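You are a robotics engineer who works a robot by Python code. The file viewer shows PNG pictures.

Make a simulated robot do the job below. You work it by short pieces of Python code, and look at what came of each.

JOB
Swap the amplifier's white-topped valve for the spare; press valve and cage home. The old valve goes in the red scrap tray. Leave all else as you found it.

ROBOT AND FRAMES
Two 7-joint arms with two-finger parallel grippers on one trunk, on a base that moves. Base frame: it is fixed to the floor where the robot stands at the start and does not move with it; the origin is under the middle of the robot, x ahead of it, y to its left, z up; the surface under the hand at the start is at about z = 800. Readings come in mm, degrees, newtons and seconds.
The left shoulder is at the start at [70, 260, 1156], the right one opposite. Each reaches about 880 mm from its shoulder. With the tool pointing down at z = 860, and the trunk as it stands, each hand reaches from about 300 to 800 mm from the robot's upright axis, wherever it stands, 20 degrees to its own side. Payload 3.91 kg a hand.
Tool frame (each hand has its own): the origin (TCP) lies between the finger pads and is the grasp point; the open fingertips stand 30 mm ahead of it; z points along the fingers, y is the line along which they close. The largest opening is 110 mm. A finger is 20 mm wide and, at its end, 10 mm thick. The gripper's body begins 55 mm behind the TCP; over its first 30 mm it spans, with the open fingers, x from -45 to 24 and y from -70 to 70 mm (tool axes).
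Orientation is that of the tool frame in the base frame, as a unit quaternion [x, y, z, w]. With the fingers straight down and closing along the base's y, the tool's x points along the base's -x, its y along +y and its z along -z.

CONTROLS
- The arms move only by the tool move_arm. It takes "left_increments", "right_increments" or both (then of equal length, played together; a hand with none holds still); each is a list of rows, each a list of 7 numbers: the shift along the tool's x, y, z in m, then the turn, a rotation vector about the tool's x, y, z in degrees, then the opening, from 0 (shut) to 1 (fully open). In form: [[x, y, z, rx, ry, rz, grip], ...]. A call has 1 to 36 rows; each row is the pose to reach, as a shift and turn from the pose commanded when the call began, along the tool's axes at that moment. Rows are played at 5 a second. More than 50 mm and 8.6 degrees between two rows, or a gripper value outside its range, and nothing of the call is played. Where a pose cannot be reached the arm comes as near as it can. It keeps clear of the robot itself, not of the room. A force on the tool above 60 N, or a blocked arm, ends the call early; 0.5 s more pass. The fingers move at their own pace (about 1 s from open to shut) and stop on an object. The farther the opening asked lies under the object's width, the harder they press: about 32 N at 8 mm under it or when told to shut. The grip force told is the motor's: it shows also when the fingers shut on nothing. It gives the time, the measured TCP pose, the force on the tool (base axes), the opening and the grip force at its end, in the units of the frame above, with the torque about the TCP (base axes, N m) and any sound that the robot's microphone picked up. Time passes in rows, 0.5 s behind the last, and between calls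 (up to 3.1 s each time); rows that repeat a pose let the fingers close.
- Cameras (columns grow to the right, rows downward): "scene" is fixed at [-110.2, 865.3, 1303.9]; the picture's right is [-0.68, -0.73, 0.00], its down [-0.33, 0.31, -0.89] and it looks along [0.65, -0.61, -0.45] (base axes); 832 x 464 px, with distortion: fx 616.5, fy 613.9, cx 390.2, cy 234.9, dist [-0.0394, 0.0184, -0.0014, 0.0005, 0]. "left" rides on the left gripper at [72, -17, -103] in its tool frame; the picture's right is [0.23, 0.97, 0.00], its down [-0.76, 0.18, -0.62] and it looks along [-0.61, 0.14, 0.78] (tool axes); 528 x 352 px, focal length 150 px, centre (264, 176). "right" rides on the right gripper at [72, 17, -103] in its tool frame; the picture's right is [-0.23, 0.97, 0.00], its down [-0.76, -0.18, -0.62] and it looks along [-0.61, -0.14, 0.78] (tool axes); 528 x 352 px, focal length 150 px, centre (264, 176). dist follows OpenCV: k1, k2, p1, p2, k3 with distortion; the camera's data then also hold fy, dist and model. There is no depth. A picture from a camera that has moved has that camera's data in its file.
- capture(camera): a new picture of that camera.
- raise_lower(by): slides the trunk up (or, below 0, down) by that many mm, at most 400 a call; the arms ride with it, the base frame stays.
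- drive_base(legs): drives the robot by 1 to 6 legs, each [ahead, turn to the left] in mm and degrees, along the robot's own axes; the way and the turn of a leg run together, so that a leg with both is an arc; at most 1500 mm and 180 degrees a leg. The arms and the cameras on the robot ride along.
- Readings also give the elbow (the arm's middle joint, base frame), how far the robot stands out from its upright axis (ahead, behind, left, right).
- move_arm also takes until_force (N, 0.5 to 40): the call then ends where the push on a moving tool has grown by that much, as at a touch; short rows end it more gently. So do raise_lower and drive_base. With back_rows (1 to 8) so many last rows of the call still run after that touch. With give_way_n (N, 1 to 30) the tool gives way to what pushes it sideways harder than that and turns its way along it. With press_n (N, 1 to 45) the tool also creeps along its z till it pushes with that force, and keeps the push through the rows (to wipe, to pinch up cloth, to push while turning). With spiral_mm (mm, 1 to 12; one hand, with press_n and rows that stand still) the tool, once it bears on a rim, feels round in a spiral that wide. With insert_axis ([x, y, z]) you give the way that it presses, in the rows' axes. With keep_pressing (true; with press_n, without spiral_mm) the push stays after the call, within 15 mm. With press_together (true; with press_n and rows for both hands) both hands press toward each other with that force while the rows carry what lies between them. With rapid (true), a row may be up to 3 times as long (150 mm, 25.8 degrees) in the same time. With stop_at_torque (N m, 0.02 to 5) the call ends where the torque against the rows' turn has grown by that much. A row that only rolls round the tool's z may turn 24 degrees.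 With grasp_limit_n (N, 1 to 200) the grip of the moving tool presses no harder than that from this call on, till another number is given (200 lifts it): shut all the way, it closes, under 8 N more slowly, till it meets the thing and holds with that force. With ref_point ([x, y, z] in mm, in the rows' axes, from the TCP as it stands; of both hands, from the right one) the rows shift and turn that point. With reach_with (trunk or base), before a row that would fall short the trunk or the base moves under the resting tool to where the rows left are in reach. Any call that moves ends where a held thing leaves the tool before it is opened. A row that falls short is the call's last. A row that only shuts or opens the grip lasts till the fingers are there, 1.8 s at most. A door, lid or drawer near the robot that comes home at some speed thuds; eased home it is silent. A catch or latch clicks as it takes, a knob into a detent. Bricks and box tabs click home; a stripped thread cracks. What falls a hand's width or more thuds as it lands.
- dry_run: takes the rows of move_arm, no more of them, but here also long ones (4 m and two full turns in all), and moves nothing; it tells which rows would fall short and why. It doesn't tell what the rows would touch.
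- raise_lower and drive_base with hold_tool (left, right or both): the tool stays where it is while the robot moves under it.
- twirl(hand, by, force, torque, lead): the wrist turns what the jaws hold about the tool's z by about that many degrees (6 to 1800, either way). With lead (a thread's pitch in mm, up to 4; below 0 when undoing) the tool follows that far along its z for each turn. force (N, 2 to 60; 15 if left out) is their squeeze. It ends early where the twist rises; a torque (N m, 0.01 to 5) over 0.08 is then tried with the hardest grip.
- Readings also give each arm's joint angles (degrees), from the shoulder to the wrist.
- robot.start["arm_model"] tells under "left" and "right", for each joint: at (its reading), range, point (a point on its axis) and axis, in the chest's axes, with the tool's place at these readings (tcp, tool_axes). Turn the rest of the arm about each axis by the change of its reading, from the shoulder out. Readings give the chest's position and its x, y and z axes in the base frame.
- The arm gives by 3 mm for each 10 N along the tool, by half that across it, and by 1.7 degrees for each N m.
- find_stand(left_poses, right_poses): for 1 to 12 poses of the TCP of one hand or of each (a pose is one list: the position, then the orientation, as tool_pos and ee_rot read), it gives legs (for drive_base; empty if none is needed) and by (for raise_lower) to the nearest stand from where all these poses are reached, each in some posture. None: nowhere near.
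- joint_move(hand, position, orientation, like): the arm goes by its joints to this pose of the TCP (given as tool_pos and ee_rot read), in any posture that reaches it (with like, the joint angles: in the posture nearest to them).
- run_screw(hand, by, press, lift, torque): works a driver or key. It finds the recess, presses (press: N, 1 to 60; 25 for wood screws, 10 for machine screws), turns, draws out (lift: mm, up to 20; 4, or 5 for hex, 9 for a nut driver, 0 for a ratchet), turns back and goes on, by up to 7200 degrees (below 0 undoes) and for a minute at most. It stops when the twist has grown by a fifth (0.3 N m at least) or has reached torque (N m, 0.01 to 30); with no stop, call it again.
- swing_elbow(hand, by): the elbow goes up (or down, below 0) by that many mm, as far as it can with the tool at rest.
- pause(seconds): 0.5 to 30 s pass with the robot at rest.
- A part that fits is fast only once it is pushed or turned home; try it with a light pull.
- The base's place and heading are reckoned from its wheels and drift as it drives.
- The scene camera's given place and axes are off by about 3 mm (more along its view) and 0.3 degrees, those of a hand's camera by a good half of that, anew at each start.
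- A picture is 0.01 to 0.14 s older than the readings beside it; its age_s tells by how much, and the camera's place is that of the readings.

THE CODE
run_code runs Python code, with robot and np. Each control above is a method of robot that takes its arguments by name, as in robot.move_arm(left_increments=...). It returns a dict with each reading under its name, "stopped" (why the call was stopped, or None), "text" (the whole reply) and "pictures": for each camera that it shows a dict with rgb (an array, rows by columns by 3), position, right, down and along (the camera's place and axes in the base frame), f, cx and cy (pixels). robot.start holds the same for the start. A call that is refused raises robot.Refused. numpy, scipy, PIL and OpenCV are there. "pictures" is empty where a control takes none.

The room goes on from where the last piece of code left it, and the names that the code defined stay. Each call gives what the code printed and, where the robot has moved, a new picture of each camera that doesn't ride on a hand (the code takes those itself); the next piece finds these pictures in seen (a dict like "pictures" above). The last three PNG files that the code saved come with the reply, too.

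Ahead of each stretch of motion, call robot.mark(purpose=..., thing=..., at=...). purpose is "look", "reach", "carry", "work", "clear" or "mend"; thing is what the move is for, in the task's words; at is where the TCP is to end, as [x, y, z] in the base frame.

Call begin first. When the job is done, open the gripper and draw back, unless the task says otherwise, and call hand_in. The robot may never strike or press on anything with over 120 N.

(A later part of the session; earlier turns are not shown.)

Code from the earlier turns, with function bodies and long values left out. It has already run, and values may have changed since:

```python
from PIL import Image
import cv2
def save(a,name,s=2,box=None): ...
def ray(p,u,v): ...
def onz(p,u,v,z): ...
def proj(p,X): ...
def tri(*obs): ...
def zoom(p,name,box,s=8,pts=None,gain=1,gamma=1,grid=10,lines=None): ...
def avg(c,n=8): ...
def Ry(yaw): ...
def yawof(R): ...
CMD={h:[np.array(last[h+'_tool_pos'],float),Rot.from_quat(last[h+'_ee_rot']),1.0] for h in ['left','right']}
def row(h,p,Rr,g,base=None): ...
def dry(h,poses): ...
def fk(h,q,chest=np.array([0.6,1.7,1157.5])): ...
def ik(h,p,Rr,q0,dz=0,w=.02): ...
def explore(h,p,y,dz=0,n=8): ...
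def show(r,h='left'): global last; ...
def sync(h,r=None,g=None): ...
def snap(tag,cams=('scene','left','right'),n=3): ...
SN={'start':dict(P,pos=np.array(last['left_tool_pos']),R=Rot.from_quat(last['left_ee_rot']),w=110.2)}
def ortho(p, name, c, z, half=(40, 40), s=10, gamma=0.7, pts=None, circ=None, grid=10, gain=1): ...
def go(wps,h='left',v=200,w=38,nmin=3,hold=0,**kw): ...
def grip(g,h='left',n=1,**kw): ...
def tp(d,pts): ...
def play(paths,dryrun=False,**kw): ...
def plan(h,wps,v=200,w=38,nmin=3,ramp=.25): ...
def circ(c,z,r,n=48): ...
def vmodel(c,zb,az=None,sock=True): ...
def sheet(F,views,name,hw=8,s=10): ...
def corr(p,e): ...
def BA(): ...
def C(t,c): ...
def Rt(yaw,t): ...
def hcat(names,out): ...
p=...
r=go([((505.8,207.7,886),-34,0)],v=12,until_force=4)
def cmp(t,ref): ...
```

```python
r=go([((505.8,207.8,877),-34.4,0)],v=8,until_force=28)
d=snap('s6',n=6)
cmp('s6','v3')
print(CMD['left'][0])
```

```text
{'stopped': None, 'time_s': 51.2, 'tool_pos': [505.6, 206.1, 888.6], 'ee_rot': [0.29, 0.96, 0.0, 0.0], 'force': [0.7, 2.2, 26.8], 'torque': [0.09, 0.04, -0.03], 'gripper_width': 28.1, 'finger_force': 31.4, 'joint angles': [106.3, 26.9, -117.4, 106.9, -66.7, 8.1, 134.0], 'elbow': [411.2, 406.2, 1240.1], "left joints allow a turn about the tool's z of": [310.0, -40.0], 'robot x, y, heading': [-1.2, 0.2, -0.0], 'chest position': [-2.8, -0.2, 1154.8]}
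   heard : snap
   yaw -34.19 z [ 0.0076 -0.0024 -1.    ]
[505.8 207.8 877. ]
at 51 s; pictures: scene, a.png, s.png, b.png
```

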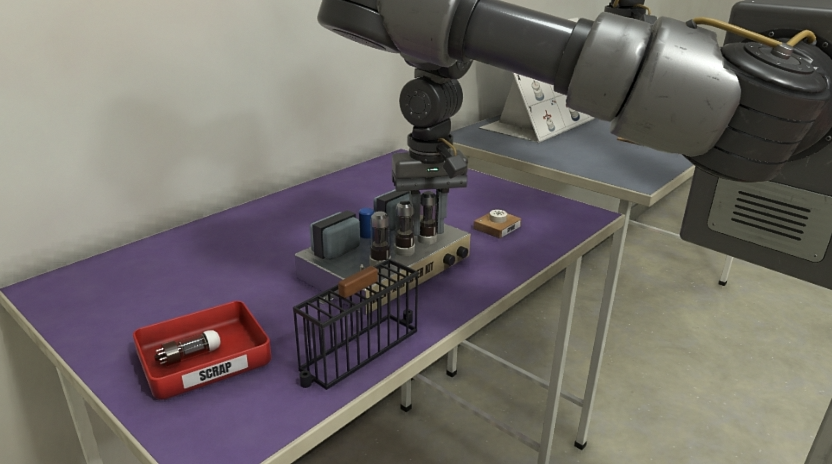

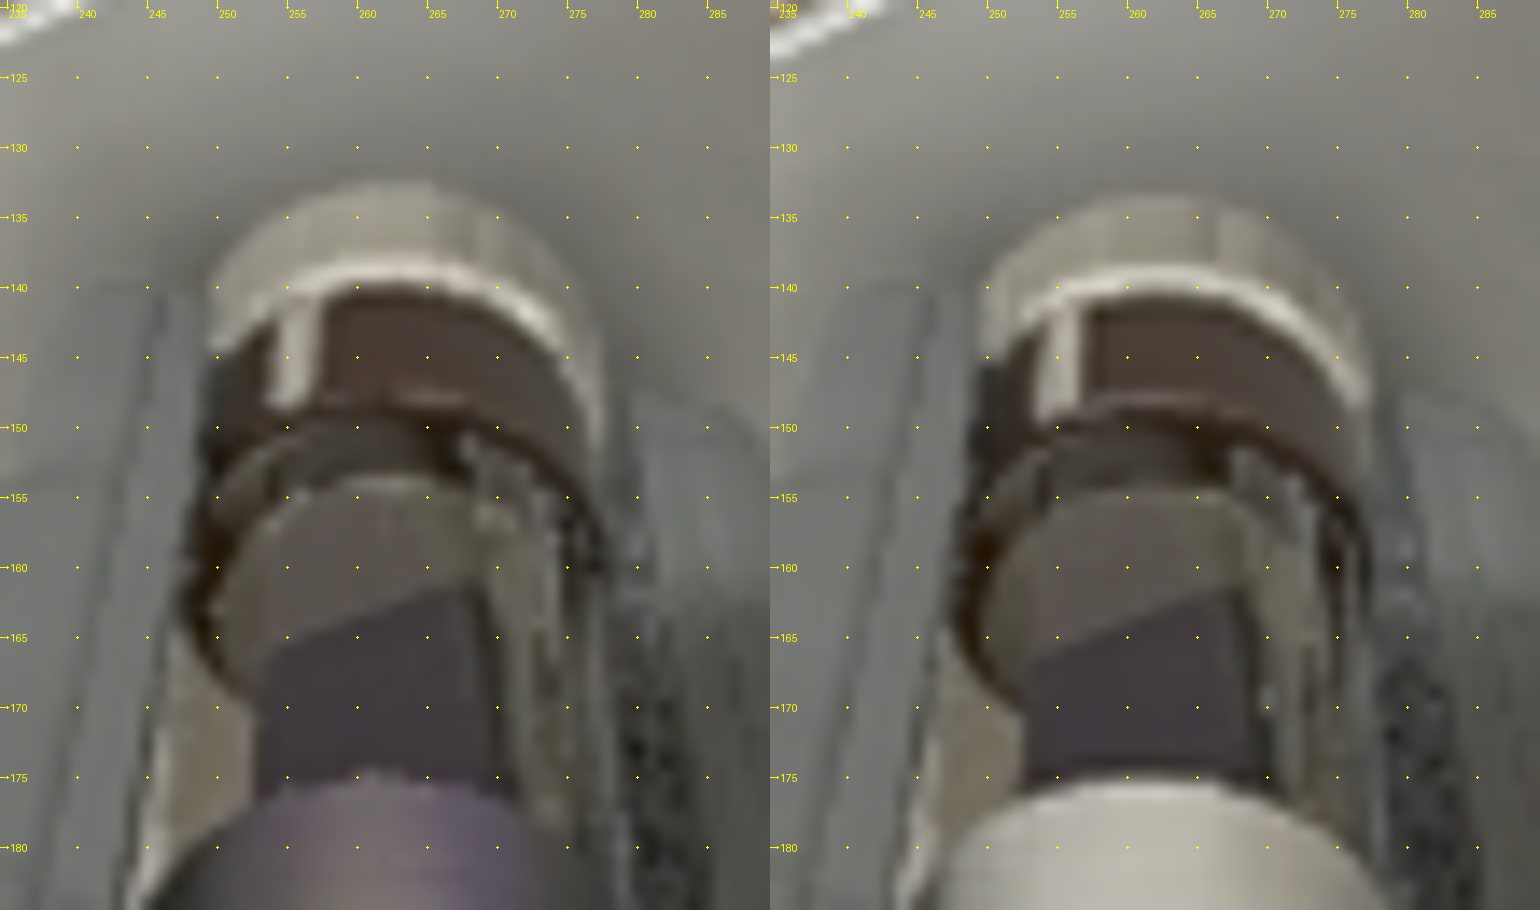

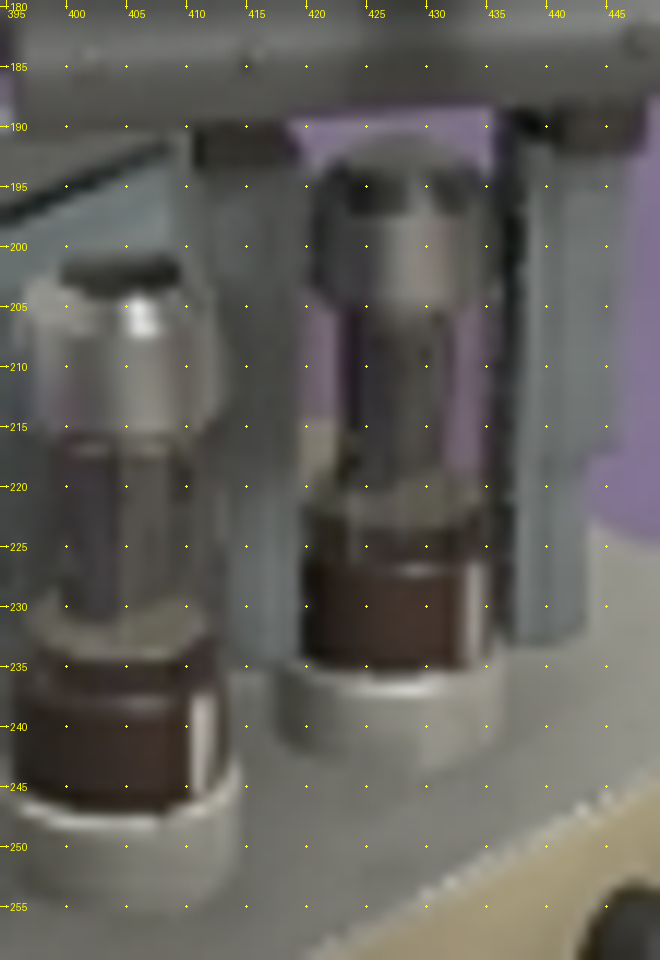

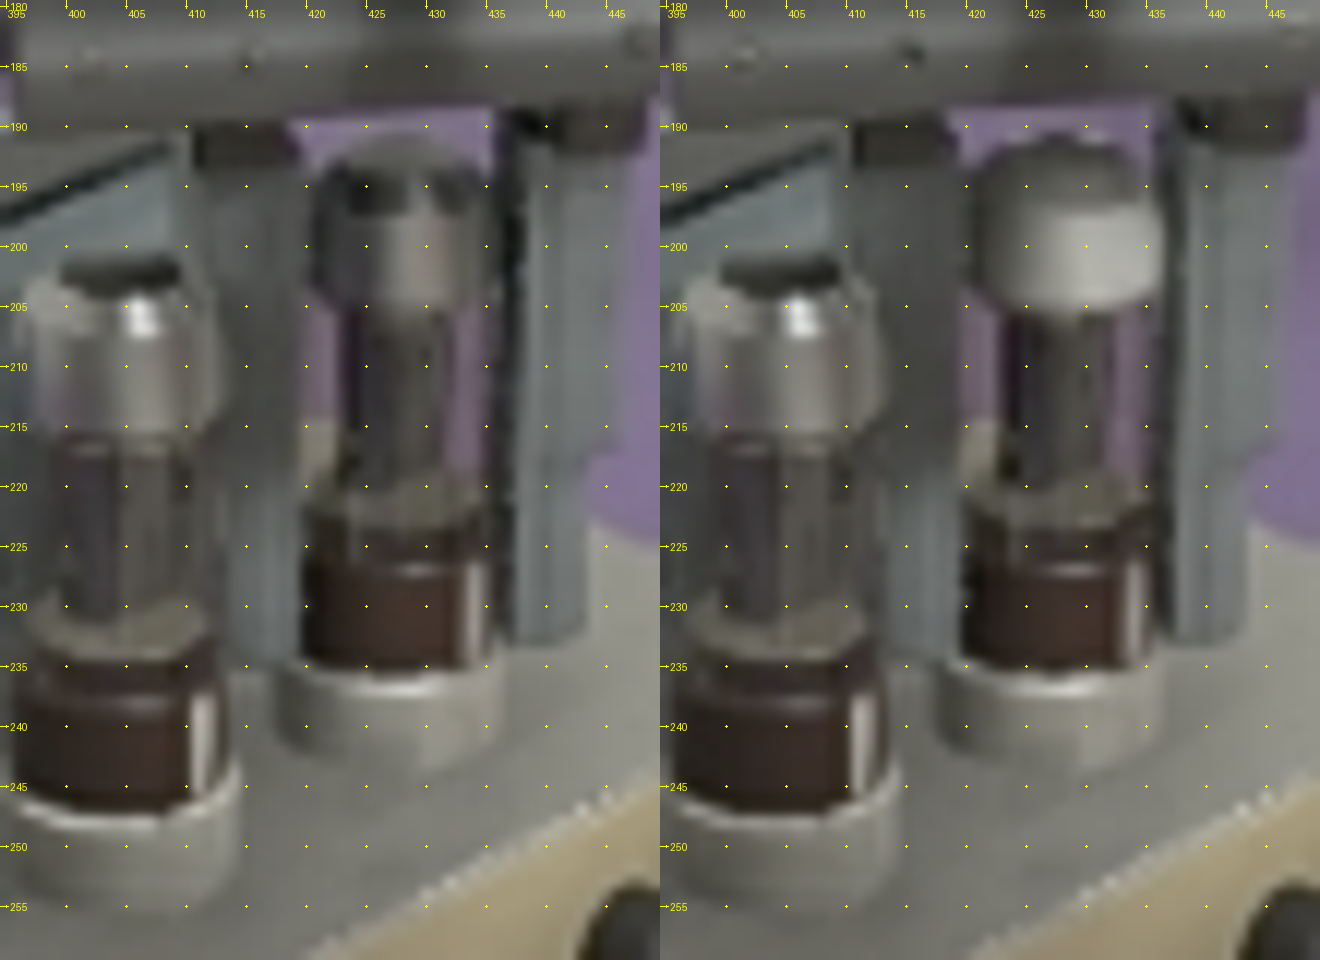

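```python
robot.mark(purpose='work',thing='spare valve',at=[505.8,207.8,890])
r=go([((505.8,207.8,890),-34.4,0)],v=15,hold=1)
d=snap('s7',n=6)
cmp('s7','v3')
```

```text
{'stopped': None, 'time_s': 52.9, 'tool_pos': [505.7, 206.2, 888.6], 'ee_rot': [0.3, 0.96, -0.0, 0.0], 'force': [3.6, 0.2, -2.7], 'torque': [0.02, -0.16, 0.0], 'gripper_width': 28.1, 'finger_force': 31.8, 'joint angles': [106.5, 27.1, -117.1, 107.6, -67.0, 8.0, 134.5], 'elbow': [410.3, 404.6, 1241.8], "left joints allow a turn about the tool's z of": [310.0, -40.0], 'robot x, y, heading': [-1.2, 0.2, -0.0], 'chest position': [1.6, 0.4, 1154.9]}
   yaw -34.33 z [ 0.0026 -0.005  -1.    ]
at 53 s; pictures: scene, a.png, s.png, b.png
```

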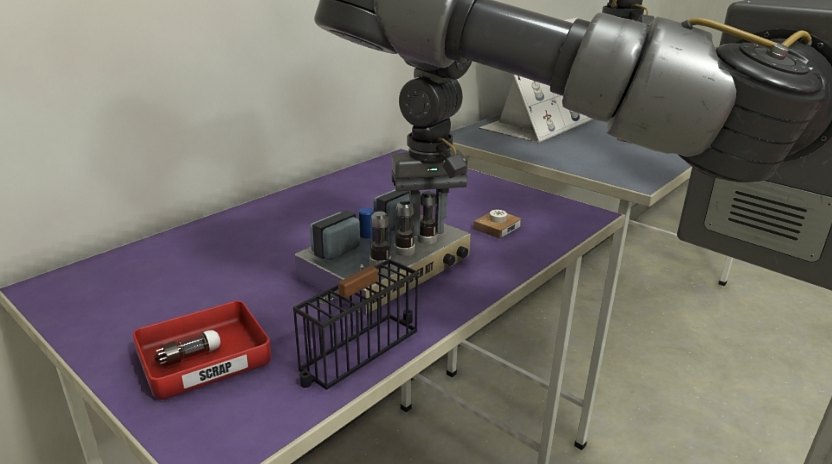

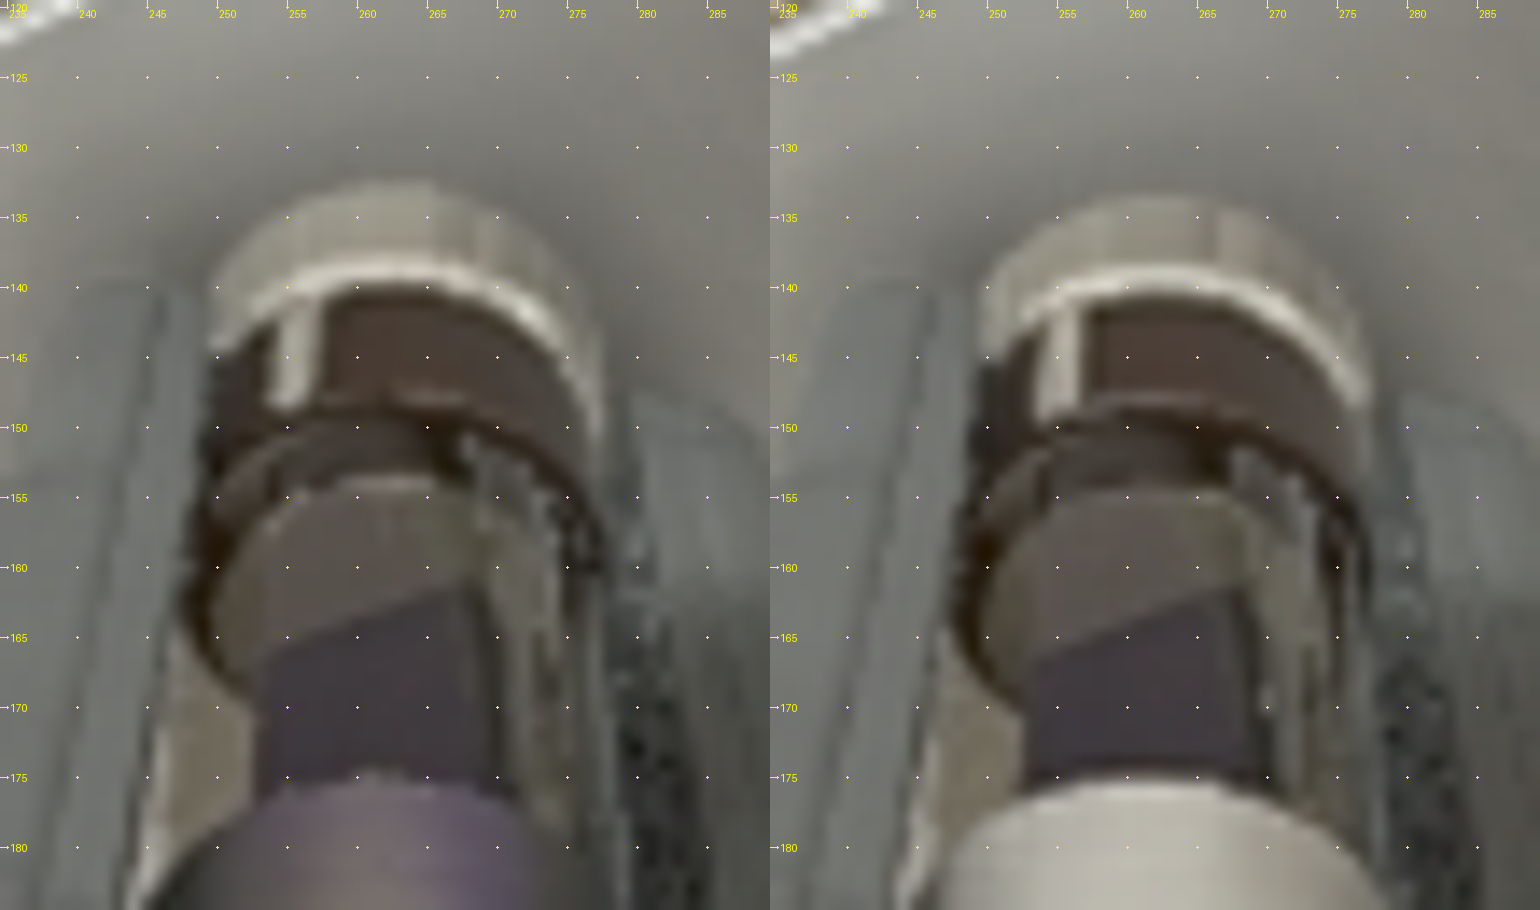

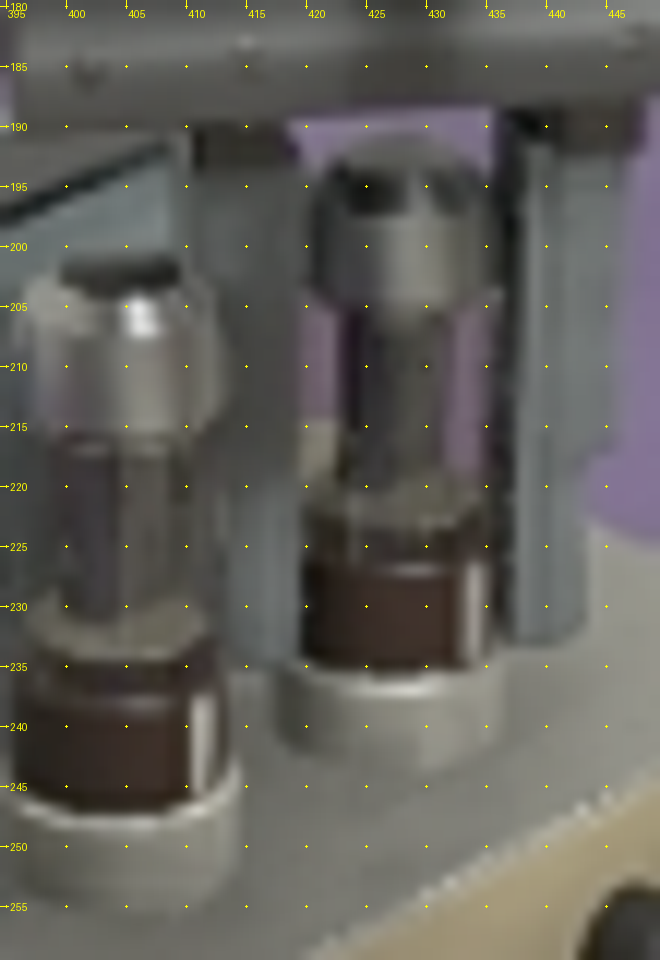

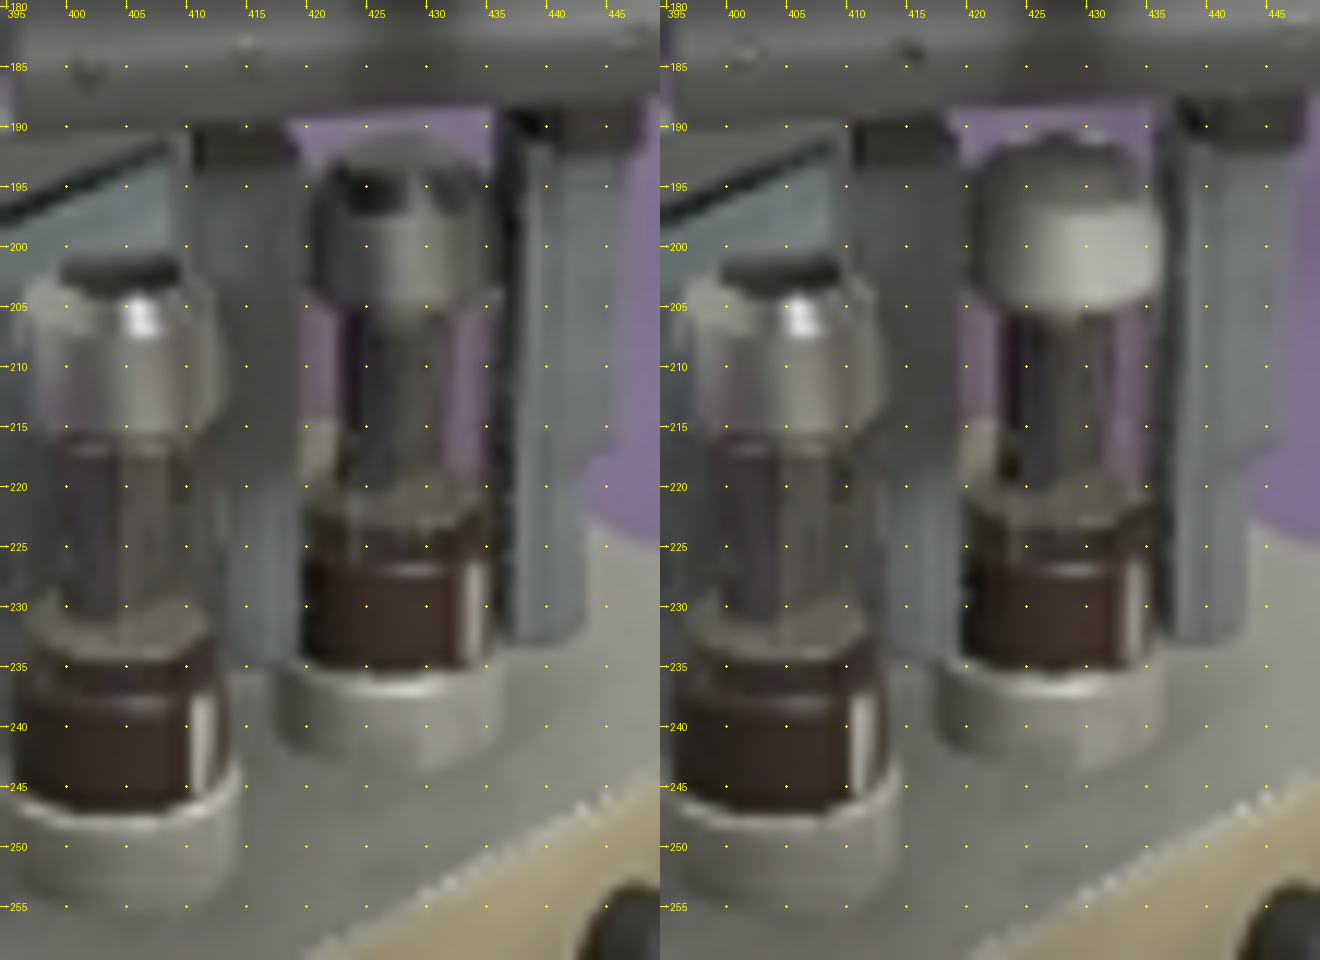

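```python
robot.mark(purpose='clear',thing='spare valve',at=[506,208,975])
r=grip(.36)
robot.mark(purpose='reach',thing='cage',at=[402,440,928])
p=plan('left',[((505.8,207.8,972),-34.4,.36,110),((497,228,1000),-39,.36,150),((420,408,1000),-81,.36),((402,440,965),-86.8,.36,140),((402,440,928),-86.8,.3,80)])
r=play({'left':p},dryrun=True)
if 'every row' in r['text']:
    r=play({'left':p})
    d=snap('k1',n=6)
    def cmpc(ts):
        for i,t in enumerate(ts): zoom(SN[t]['left'],f'/tmp/{i}.png',(230,20,335,195),6,gamma=.6)
        hcat([f'/tmp/{i}.png' for i in range(len(ts))],'a.png')
    cmpc(['k1','c5','c3'])
    zoom(d['scene'],'s.png',(390,180,460,260),12,gamma=.6)
```

```text
{'stopped': None, 'time_s': 53.8, 'tool_pos': [504.7, 208.1, 889.9], 'ee_rot': [0.29, 0.96, 0.0, -0.0], 'force': [0.6, 0.2, 0.6], 'mean force': [1.65, -0.12, -0.98], 'torque': [-0.01, 0.0, 0.02], 'gripper_width': 40.0, 'finger_force': 0.0, 'joint angles': [106.6, 26.8, -117.1, 107.3, -67.3, 8.5, 134.5], 'elbow': [411.0, 407.4, 1242.0], "left joints allow a turn about the tool's z of": [310.0, -40.0], 'robot x, y, heading': [-1.2, 0.2, -0.0], 'chest position': [1.1, 0.4, 1155.0]}
   right_mean force : [0.06, 0.19, -0.1]
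   yaw -34.19 z [-0.0032  0.0031 -1.    ]
19 rows: every row is in reach
{'stopped': None, 'time_s': 58.0, 'tool_pos': [401.9, 441.5, 928.2], 'ee_rot': [0.69, 0.73, -0.0, 0.0], 'force': [-0.5, 0.5, 0.6], 'torque': [-0.03, 0.01, 0.01], 'gripper_width': 34.0, 'finger_force': 0.1, 'joint angles': [127.7, 64.4, -133.3, 122.9, -74.5, 8.5, 56.7], 'elbow': [226.3, 593.3, 1252.4], "left joints allow a turn about the tool's z of": [230.0, -110.0], 'robot x, y, heading': [-1.2, 0.2, -0.0], 'chest position': [1.3, 1.2, 1156.2]}
   yaw -86.92 z [-0.0028 -0.0029 -1.    ]
at 58 s; pictures: scene, 2.png, a.png, s.png
```

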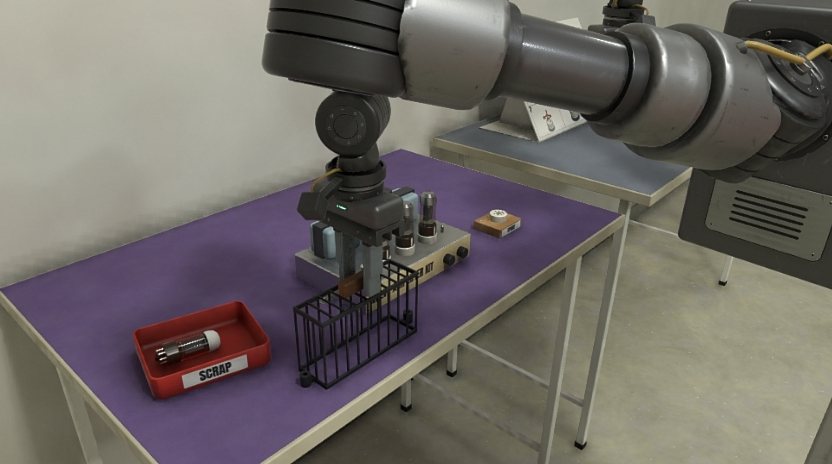

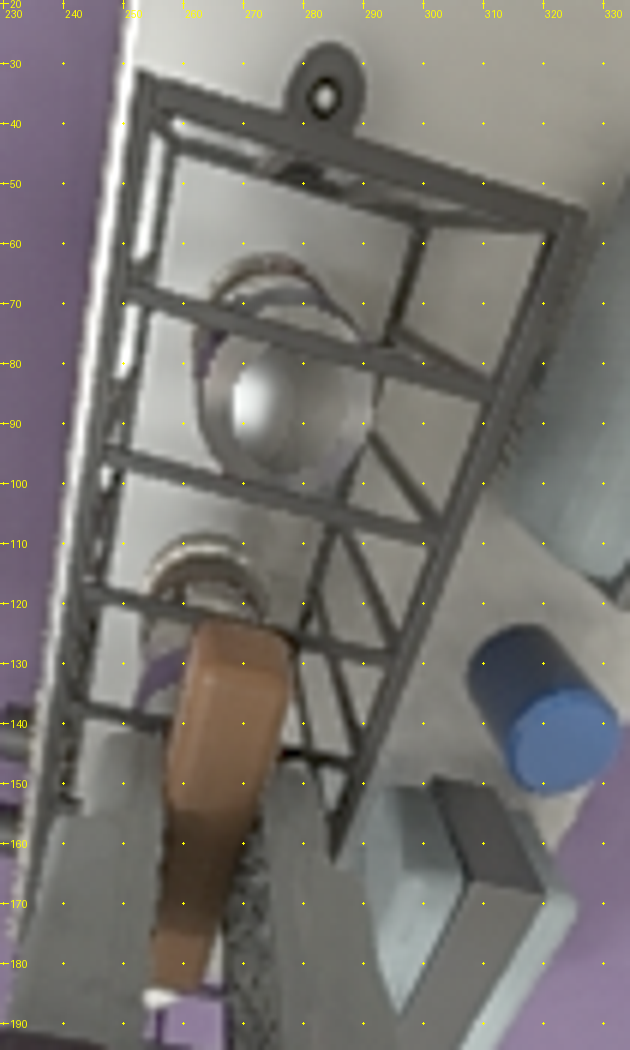

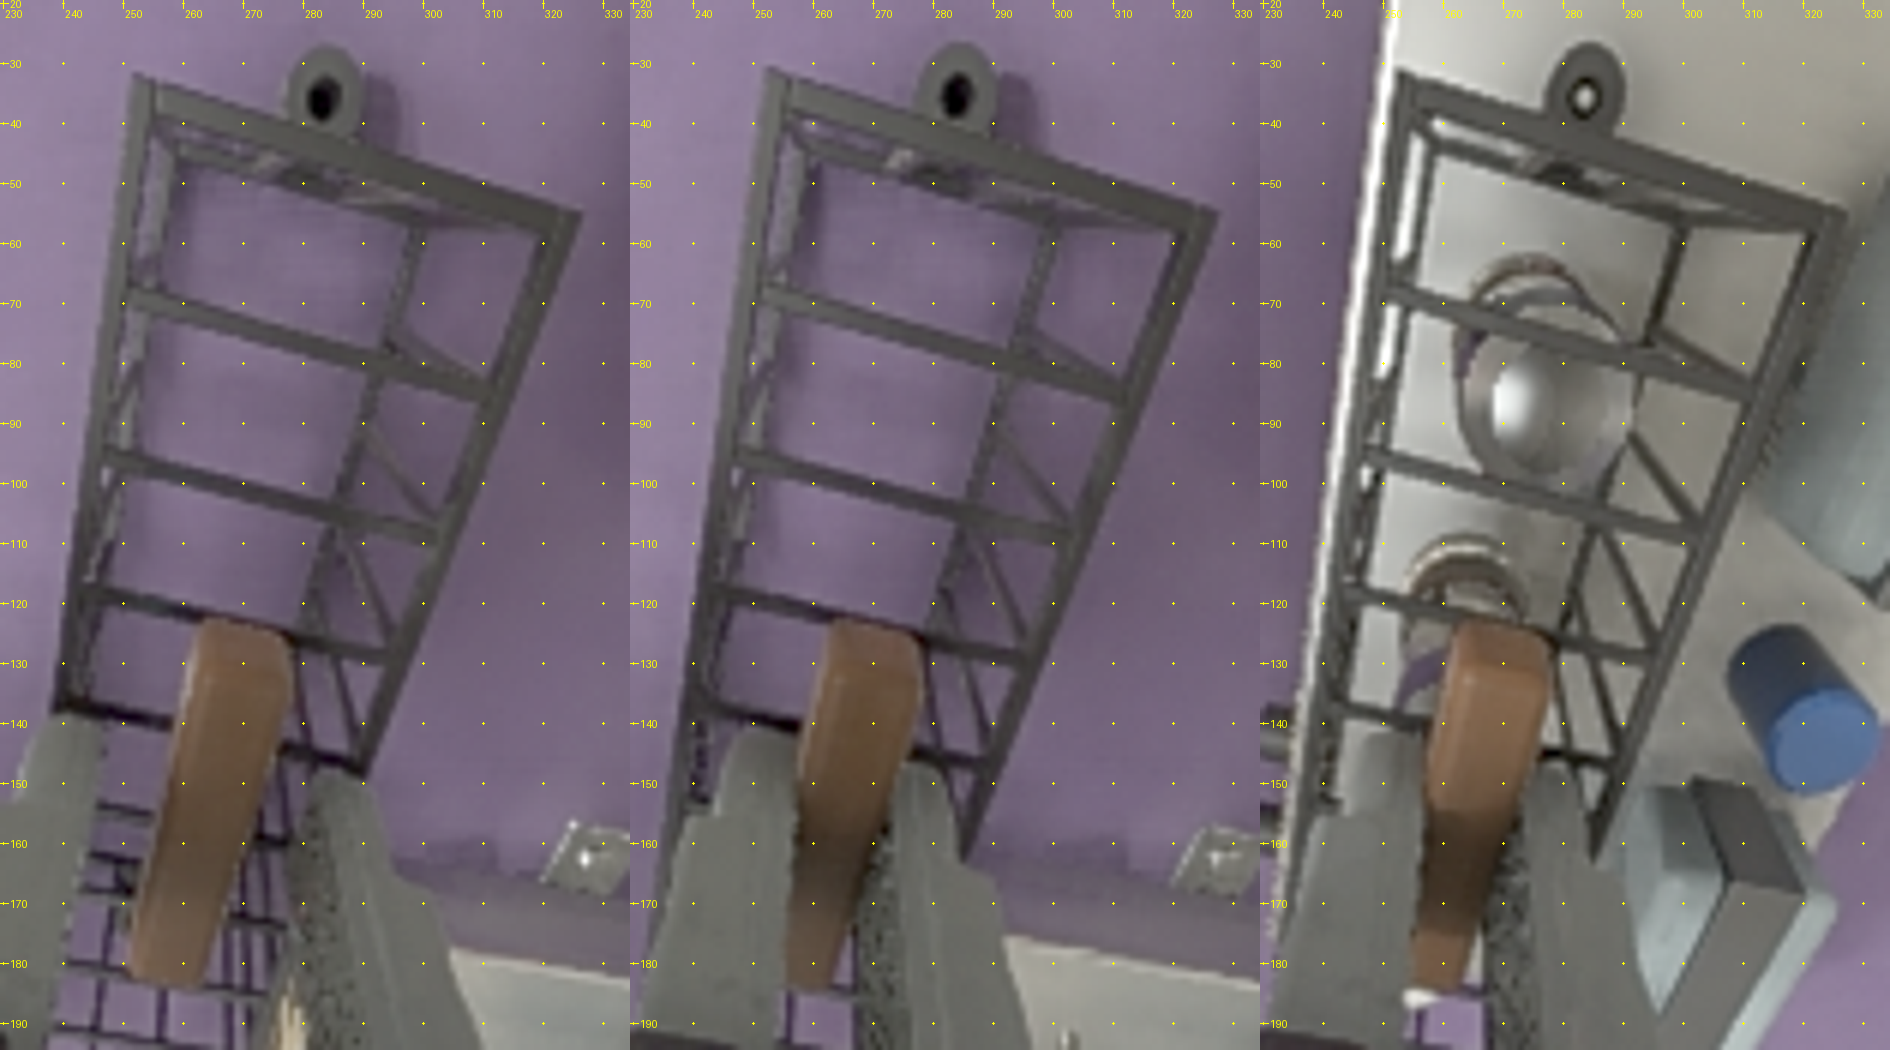

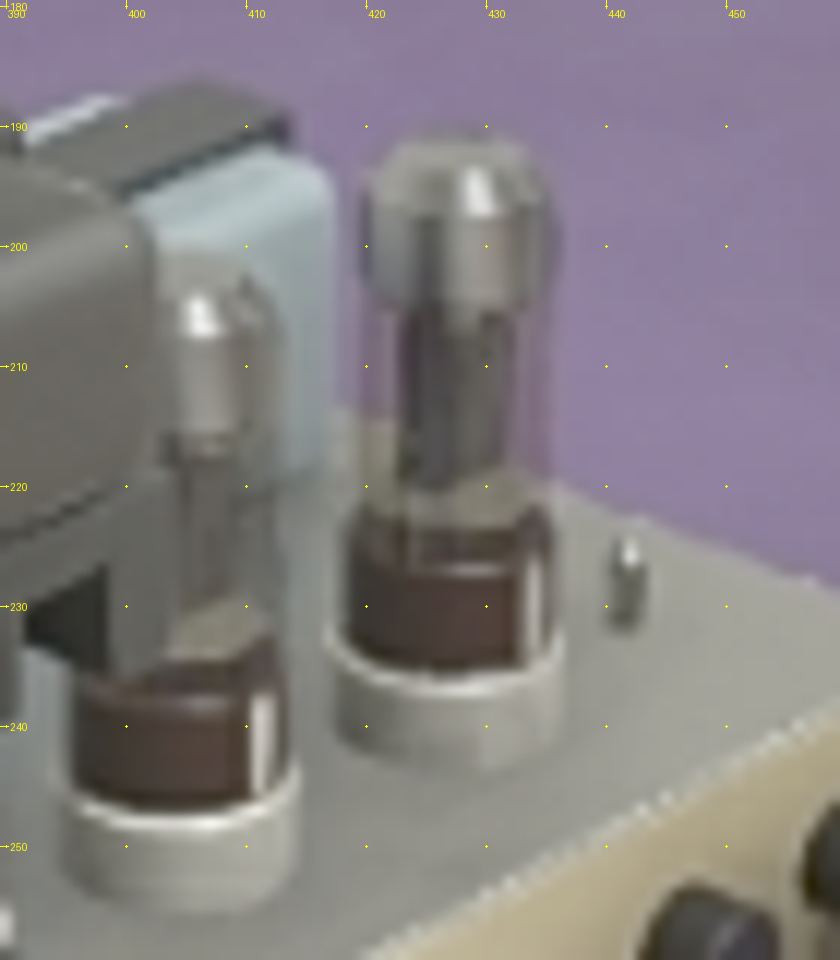

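```python
r=grip(0)
d=snap('k2')
assert 11<r['left_gripper_width']<15
robot.mark(purpose='carry',thing='cage',at=[504.2,260,997])
p=plan('left',[((402,440,1020),-86.8,0,130),((420,405,1083),-86.8,0,170),((497,272,1092),-86.8,0,180),((504.2,260,1078),-86.8,0,70),((504.2,260,997),-86.8,0,70)])
r=play({'left':p})
d=snap('k3',n=6)
cmpc(['k3','c4'])
zoom(d['scene'],'/tmp/0.png',(345,200,460,285),8,gamma=.7)
zoom(SN['c4']['scene'],'/tmp/1.png',(345,200,460,285),8,gamma=.7)
hcat(['/tmp/0.png','/tmp/1.png'],'s.png')
def shift(a,b,box):
    g=lambda p:cv2.cvtColor(p['rgb'],cv2.COLOR_RGB2GRAY).astype(np.float32)[box[1]:box[3],box[0]:box[2]]
    W=np.eye(2,3,dtype=np.float32);c,W=cv2.findTransformECC(g(b),g(a),W,cv2.MOTION_TRANSLATION,(3,100,1e-5),None,3);return W[:,2].round(2),round(c,3)
for n,c,b in [('sleeve','left',(272,22,296,46)),('handle','left',(255,115,285,145)),('blue','left',(300,115,332,150)),('transf','left',(335,35,385,80)),('knobs','left',(225,128,238,160)),('sleeveL','scene',(350,240,372,262)),('sleeveR','scene',(436,200,456,226))]:
    print(n,shift(d[c],SN['c4'][c],b))
```

```text
{'stopped': None, 'time_s': 58.8, 'tool_pos': [401.4, 441.0, 927.9], 'ee_rot': [0.69, 0.73, -0.0, 0.0], 'force': [-0.2, -0.4, 0.8], 'mean force': [-0.19, 0.19, 0.14], 'torque': [0.01, -0.01, 0.02], 'gripper_width': 13.4, 'finger_force': 31.7, 'joint angles': [127.7, 64.4, -133.3, 123.1, -74.5, 8.4, 56.9], 'elbow': [226.3, 593.3, 1252.4], "left joints allow a turn about the tool's z of": [230.0, -110.0], 'robot x, y, heading': [-1.2, 0.2, -0.0], 'chest position': [1.3, 1.3, 1156.2]}
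   right_mean force : [-0.41, 0.07, 0.0]
   yaw -86.92 z [-0.0028 -0.0029 -1.    ]
{'stopped': None, 'time_s': 63.1, 'tool_pos': [503.6, 259.1, 997.2], 'ee_rot': [0.69, 0.73, -0.0, 0.0], 'force': [0.0, 0.1, -1.4], 'torque': [0.01, 0.02, 0.02], 'gripper_width': 13.4, 'finger_force': 32.4, 'joint angles': [124.8, 32.0, -124.4, 110.0, -66.5, 22.6, 76.9], 'elbow': [357.0, 440.7, 1332.9], "left joints allow a turn about the tool's z of": [250.0, -90.0], 'robot x, y, heading': [-1.2, 0.2, -0.0], 'chest position': [1.5, 1.3, 1156.0]}
   yaw -86.92 z [-0.0028 -0.0029 -1.    ]
sleeve (array([ 0.04, -0.06], dtype=float32), 0.995)
handle (array([ 0.09, -0.37], dtype=float32), 0.967)
blue (array([ 0.07, -0.45], dtype=float32), 0.974)
transf (array([-0.25, -0.77], dtype=float32), 0.986)
knobs (array([ 0.41, -0.01], dtype=float32), 0.863)
sleeveL (array([-0.18, -0.06], dtype=float32), 0.986)
sleeveR (array([0.13, 0.26], dtype=float32), 0.982)
at 63 s; pictures: scene, 0.png, 1.png, s.png
```

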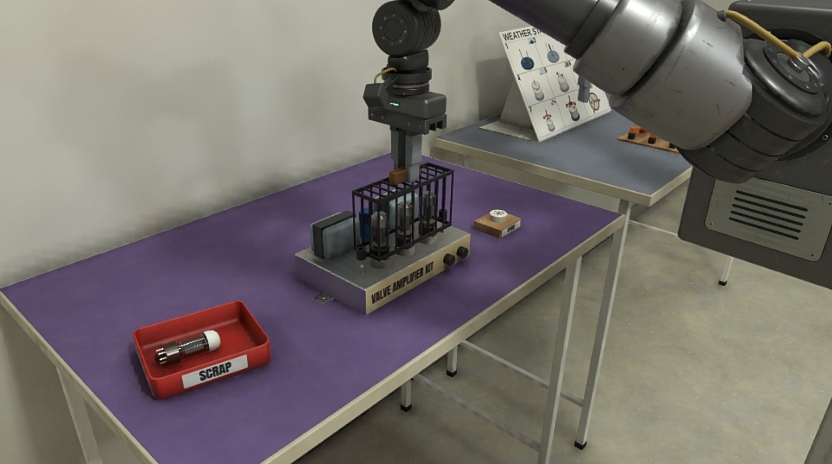

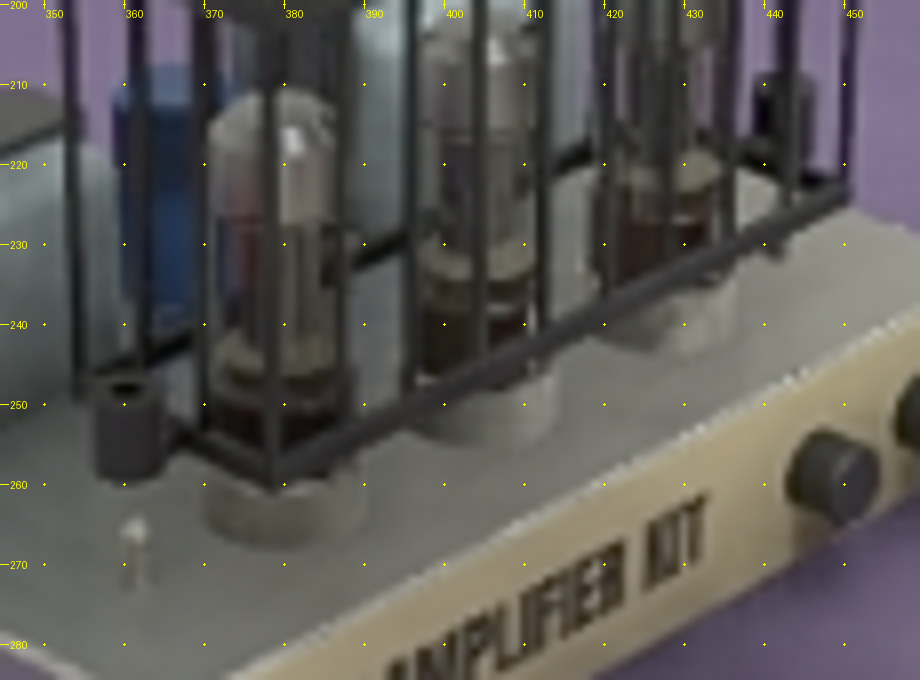

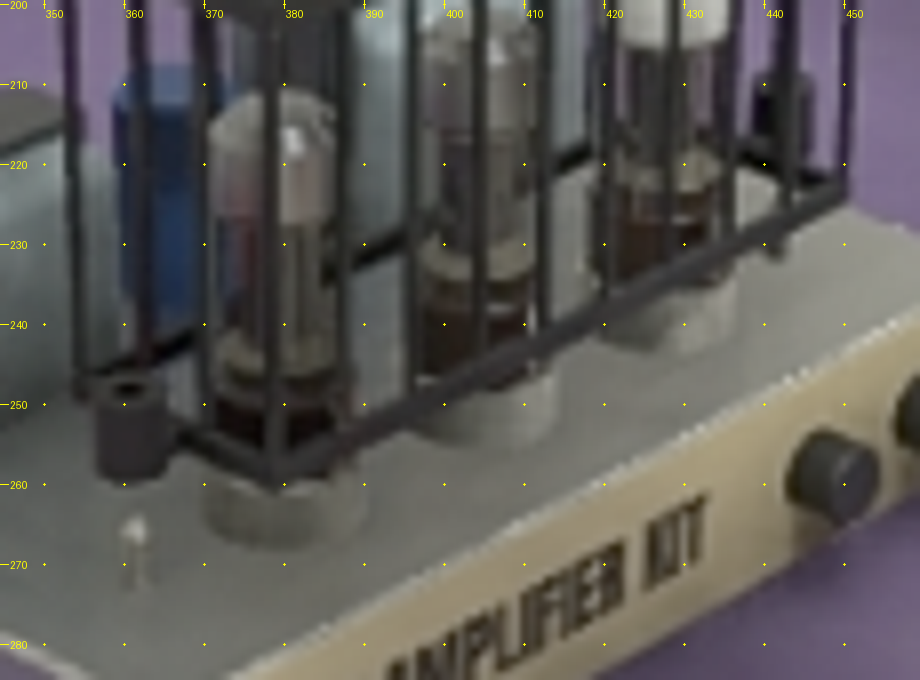

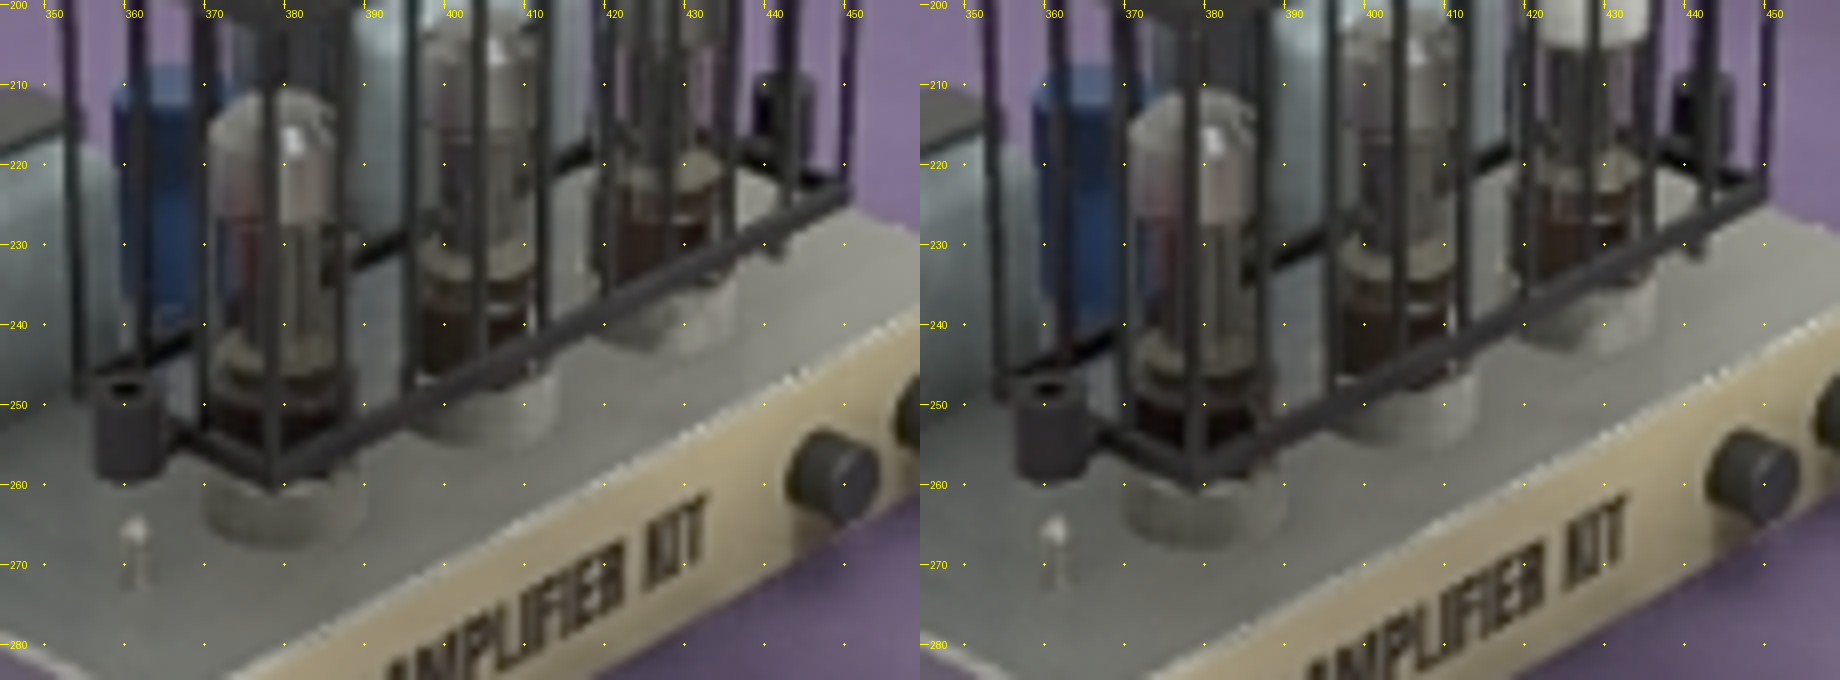

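```python
robot.mark(purpose='work',thing='cage',at=[504.4,260.2,972])
r=go([((504.4,260.2,969),-86.55,0)],v=12,until_force=5)
d=snap('k4',n=6)
def cmps(t,ref):
    zoom(SN[t]['scene'],'/tmp/0.png',(345,200,460,285),8,gamma=.7)
    zoom(SN[ref]['scene'],'/tmp/1.png',(345,200,460,285),8,gamma=.7)
    hcat(['/tmp/0.png','/tmp/1.png'],'s.png')
    cmpc([t,ref]); Image.open('s.png').copy().save('s.png')
cmps('k4','c3')
```

```text
{'stopped': "stopped in row 14 (left hand): the force on the tool changed by as much as was asked; the commanded pose now lies on the row's line, as far along as the tool got", 'time_s': 66.4, 'tool_pos': [504.3, 259.8, 972.2], 'ee_rot': [0.69, 0.73, 0.0, 0.0], 'force': [-1.2, -1.8, -2.3], 'torque': [0.27, 0.06, 0.08], 'gripper_width': 13.4, 'finger_force': 32.6, 'joint angles': [121.9, 32.1, -124.6, 110.4, -65.4, 19.3, 77.7], 'elbow': [366.1, 439.3, 1317.1], "left joints allow a turn about the tool's z of": [250.0, -90.0], 'robot x, y, heading': [-1.2, 0.2, -0.0], 'chest position': [1.3, 1.4, 1156.0]}
   heard : snap
   stopped in row 14 (left hand) : the force on the tool changed by as much as was asked; the commanded pose now lies on the row's line, as far along as the tool got
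   yaw -86.68 z [ 0.  0. -1.]
at 66 s; pictures: scene, 1.png, a.png, s.png
```

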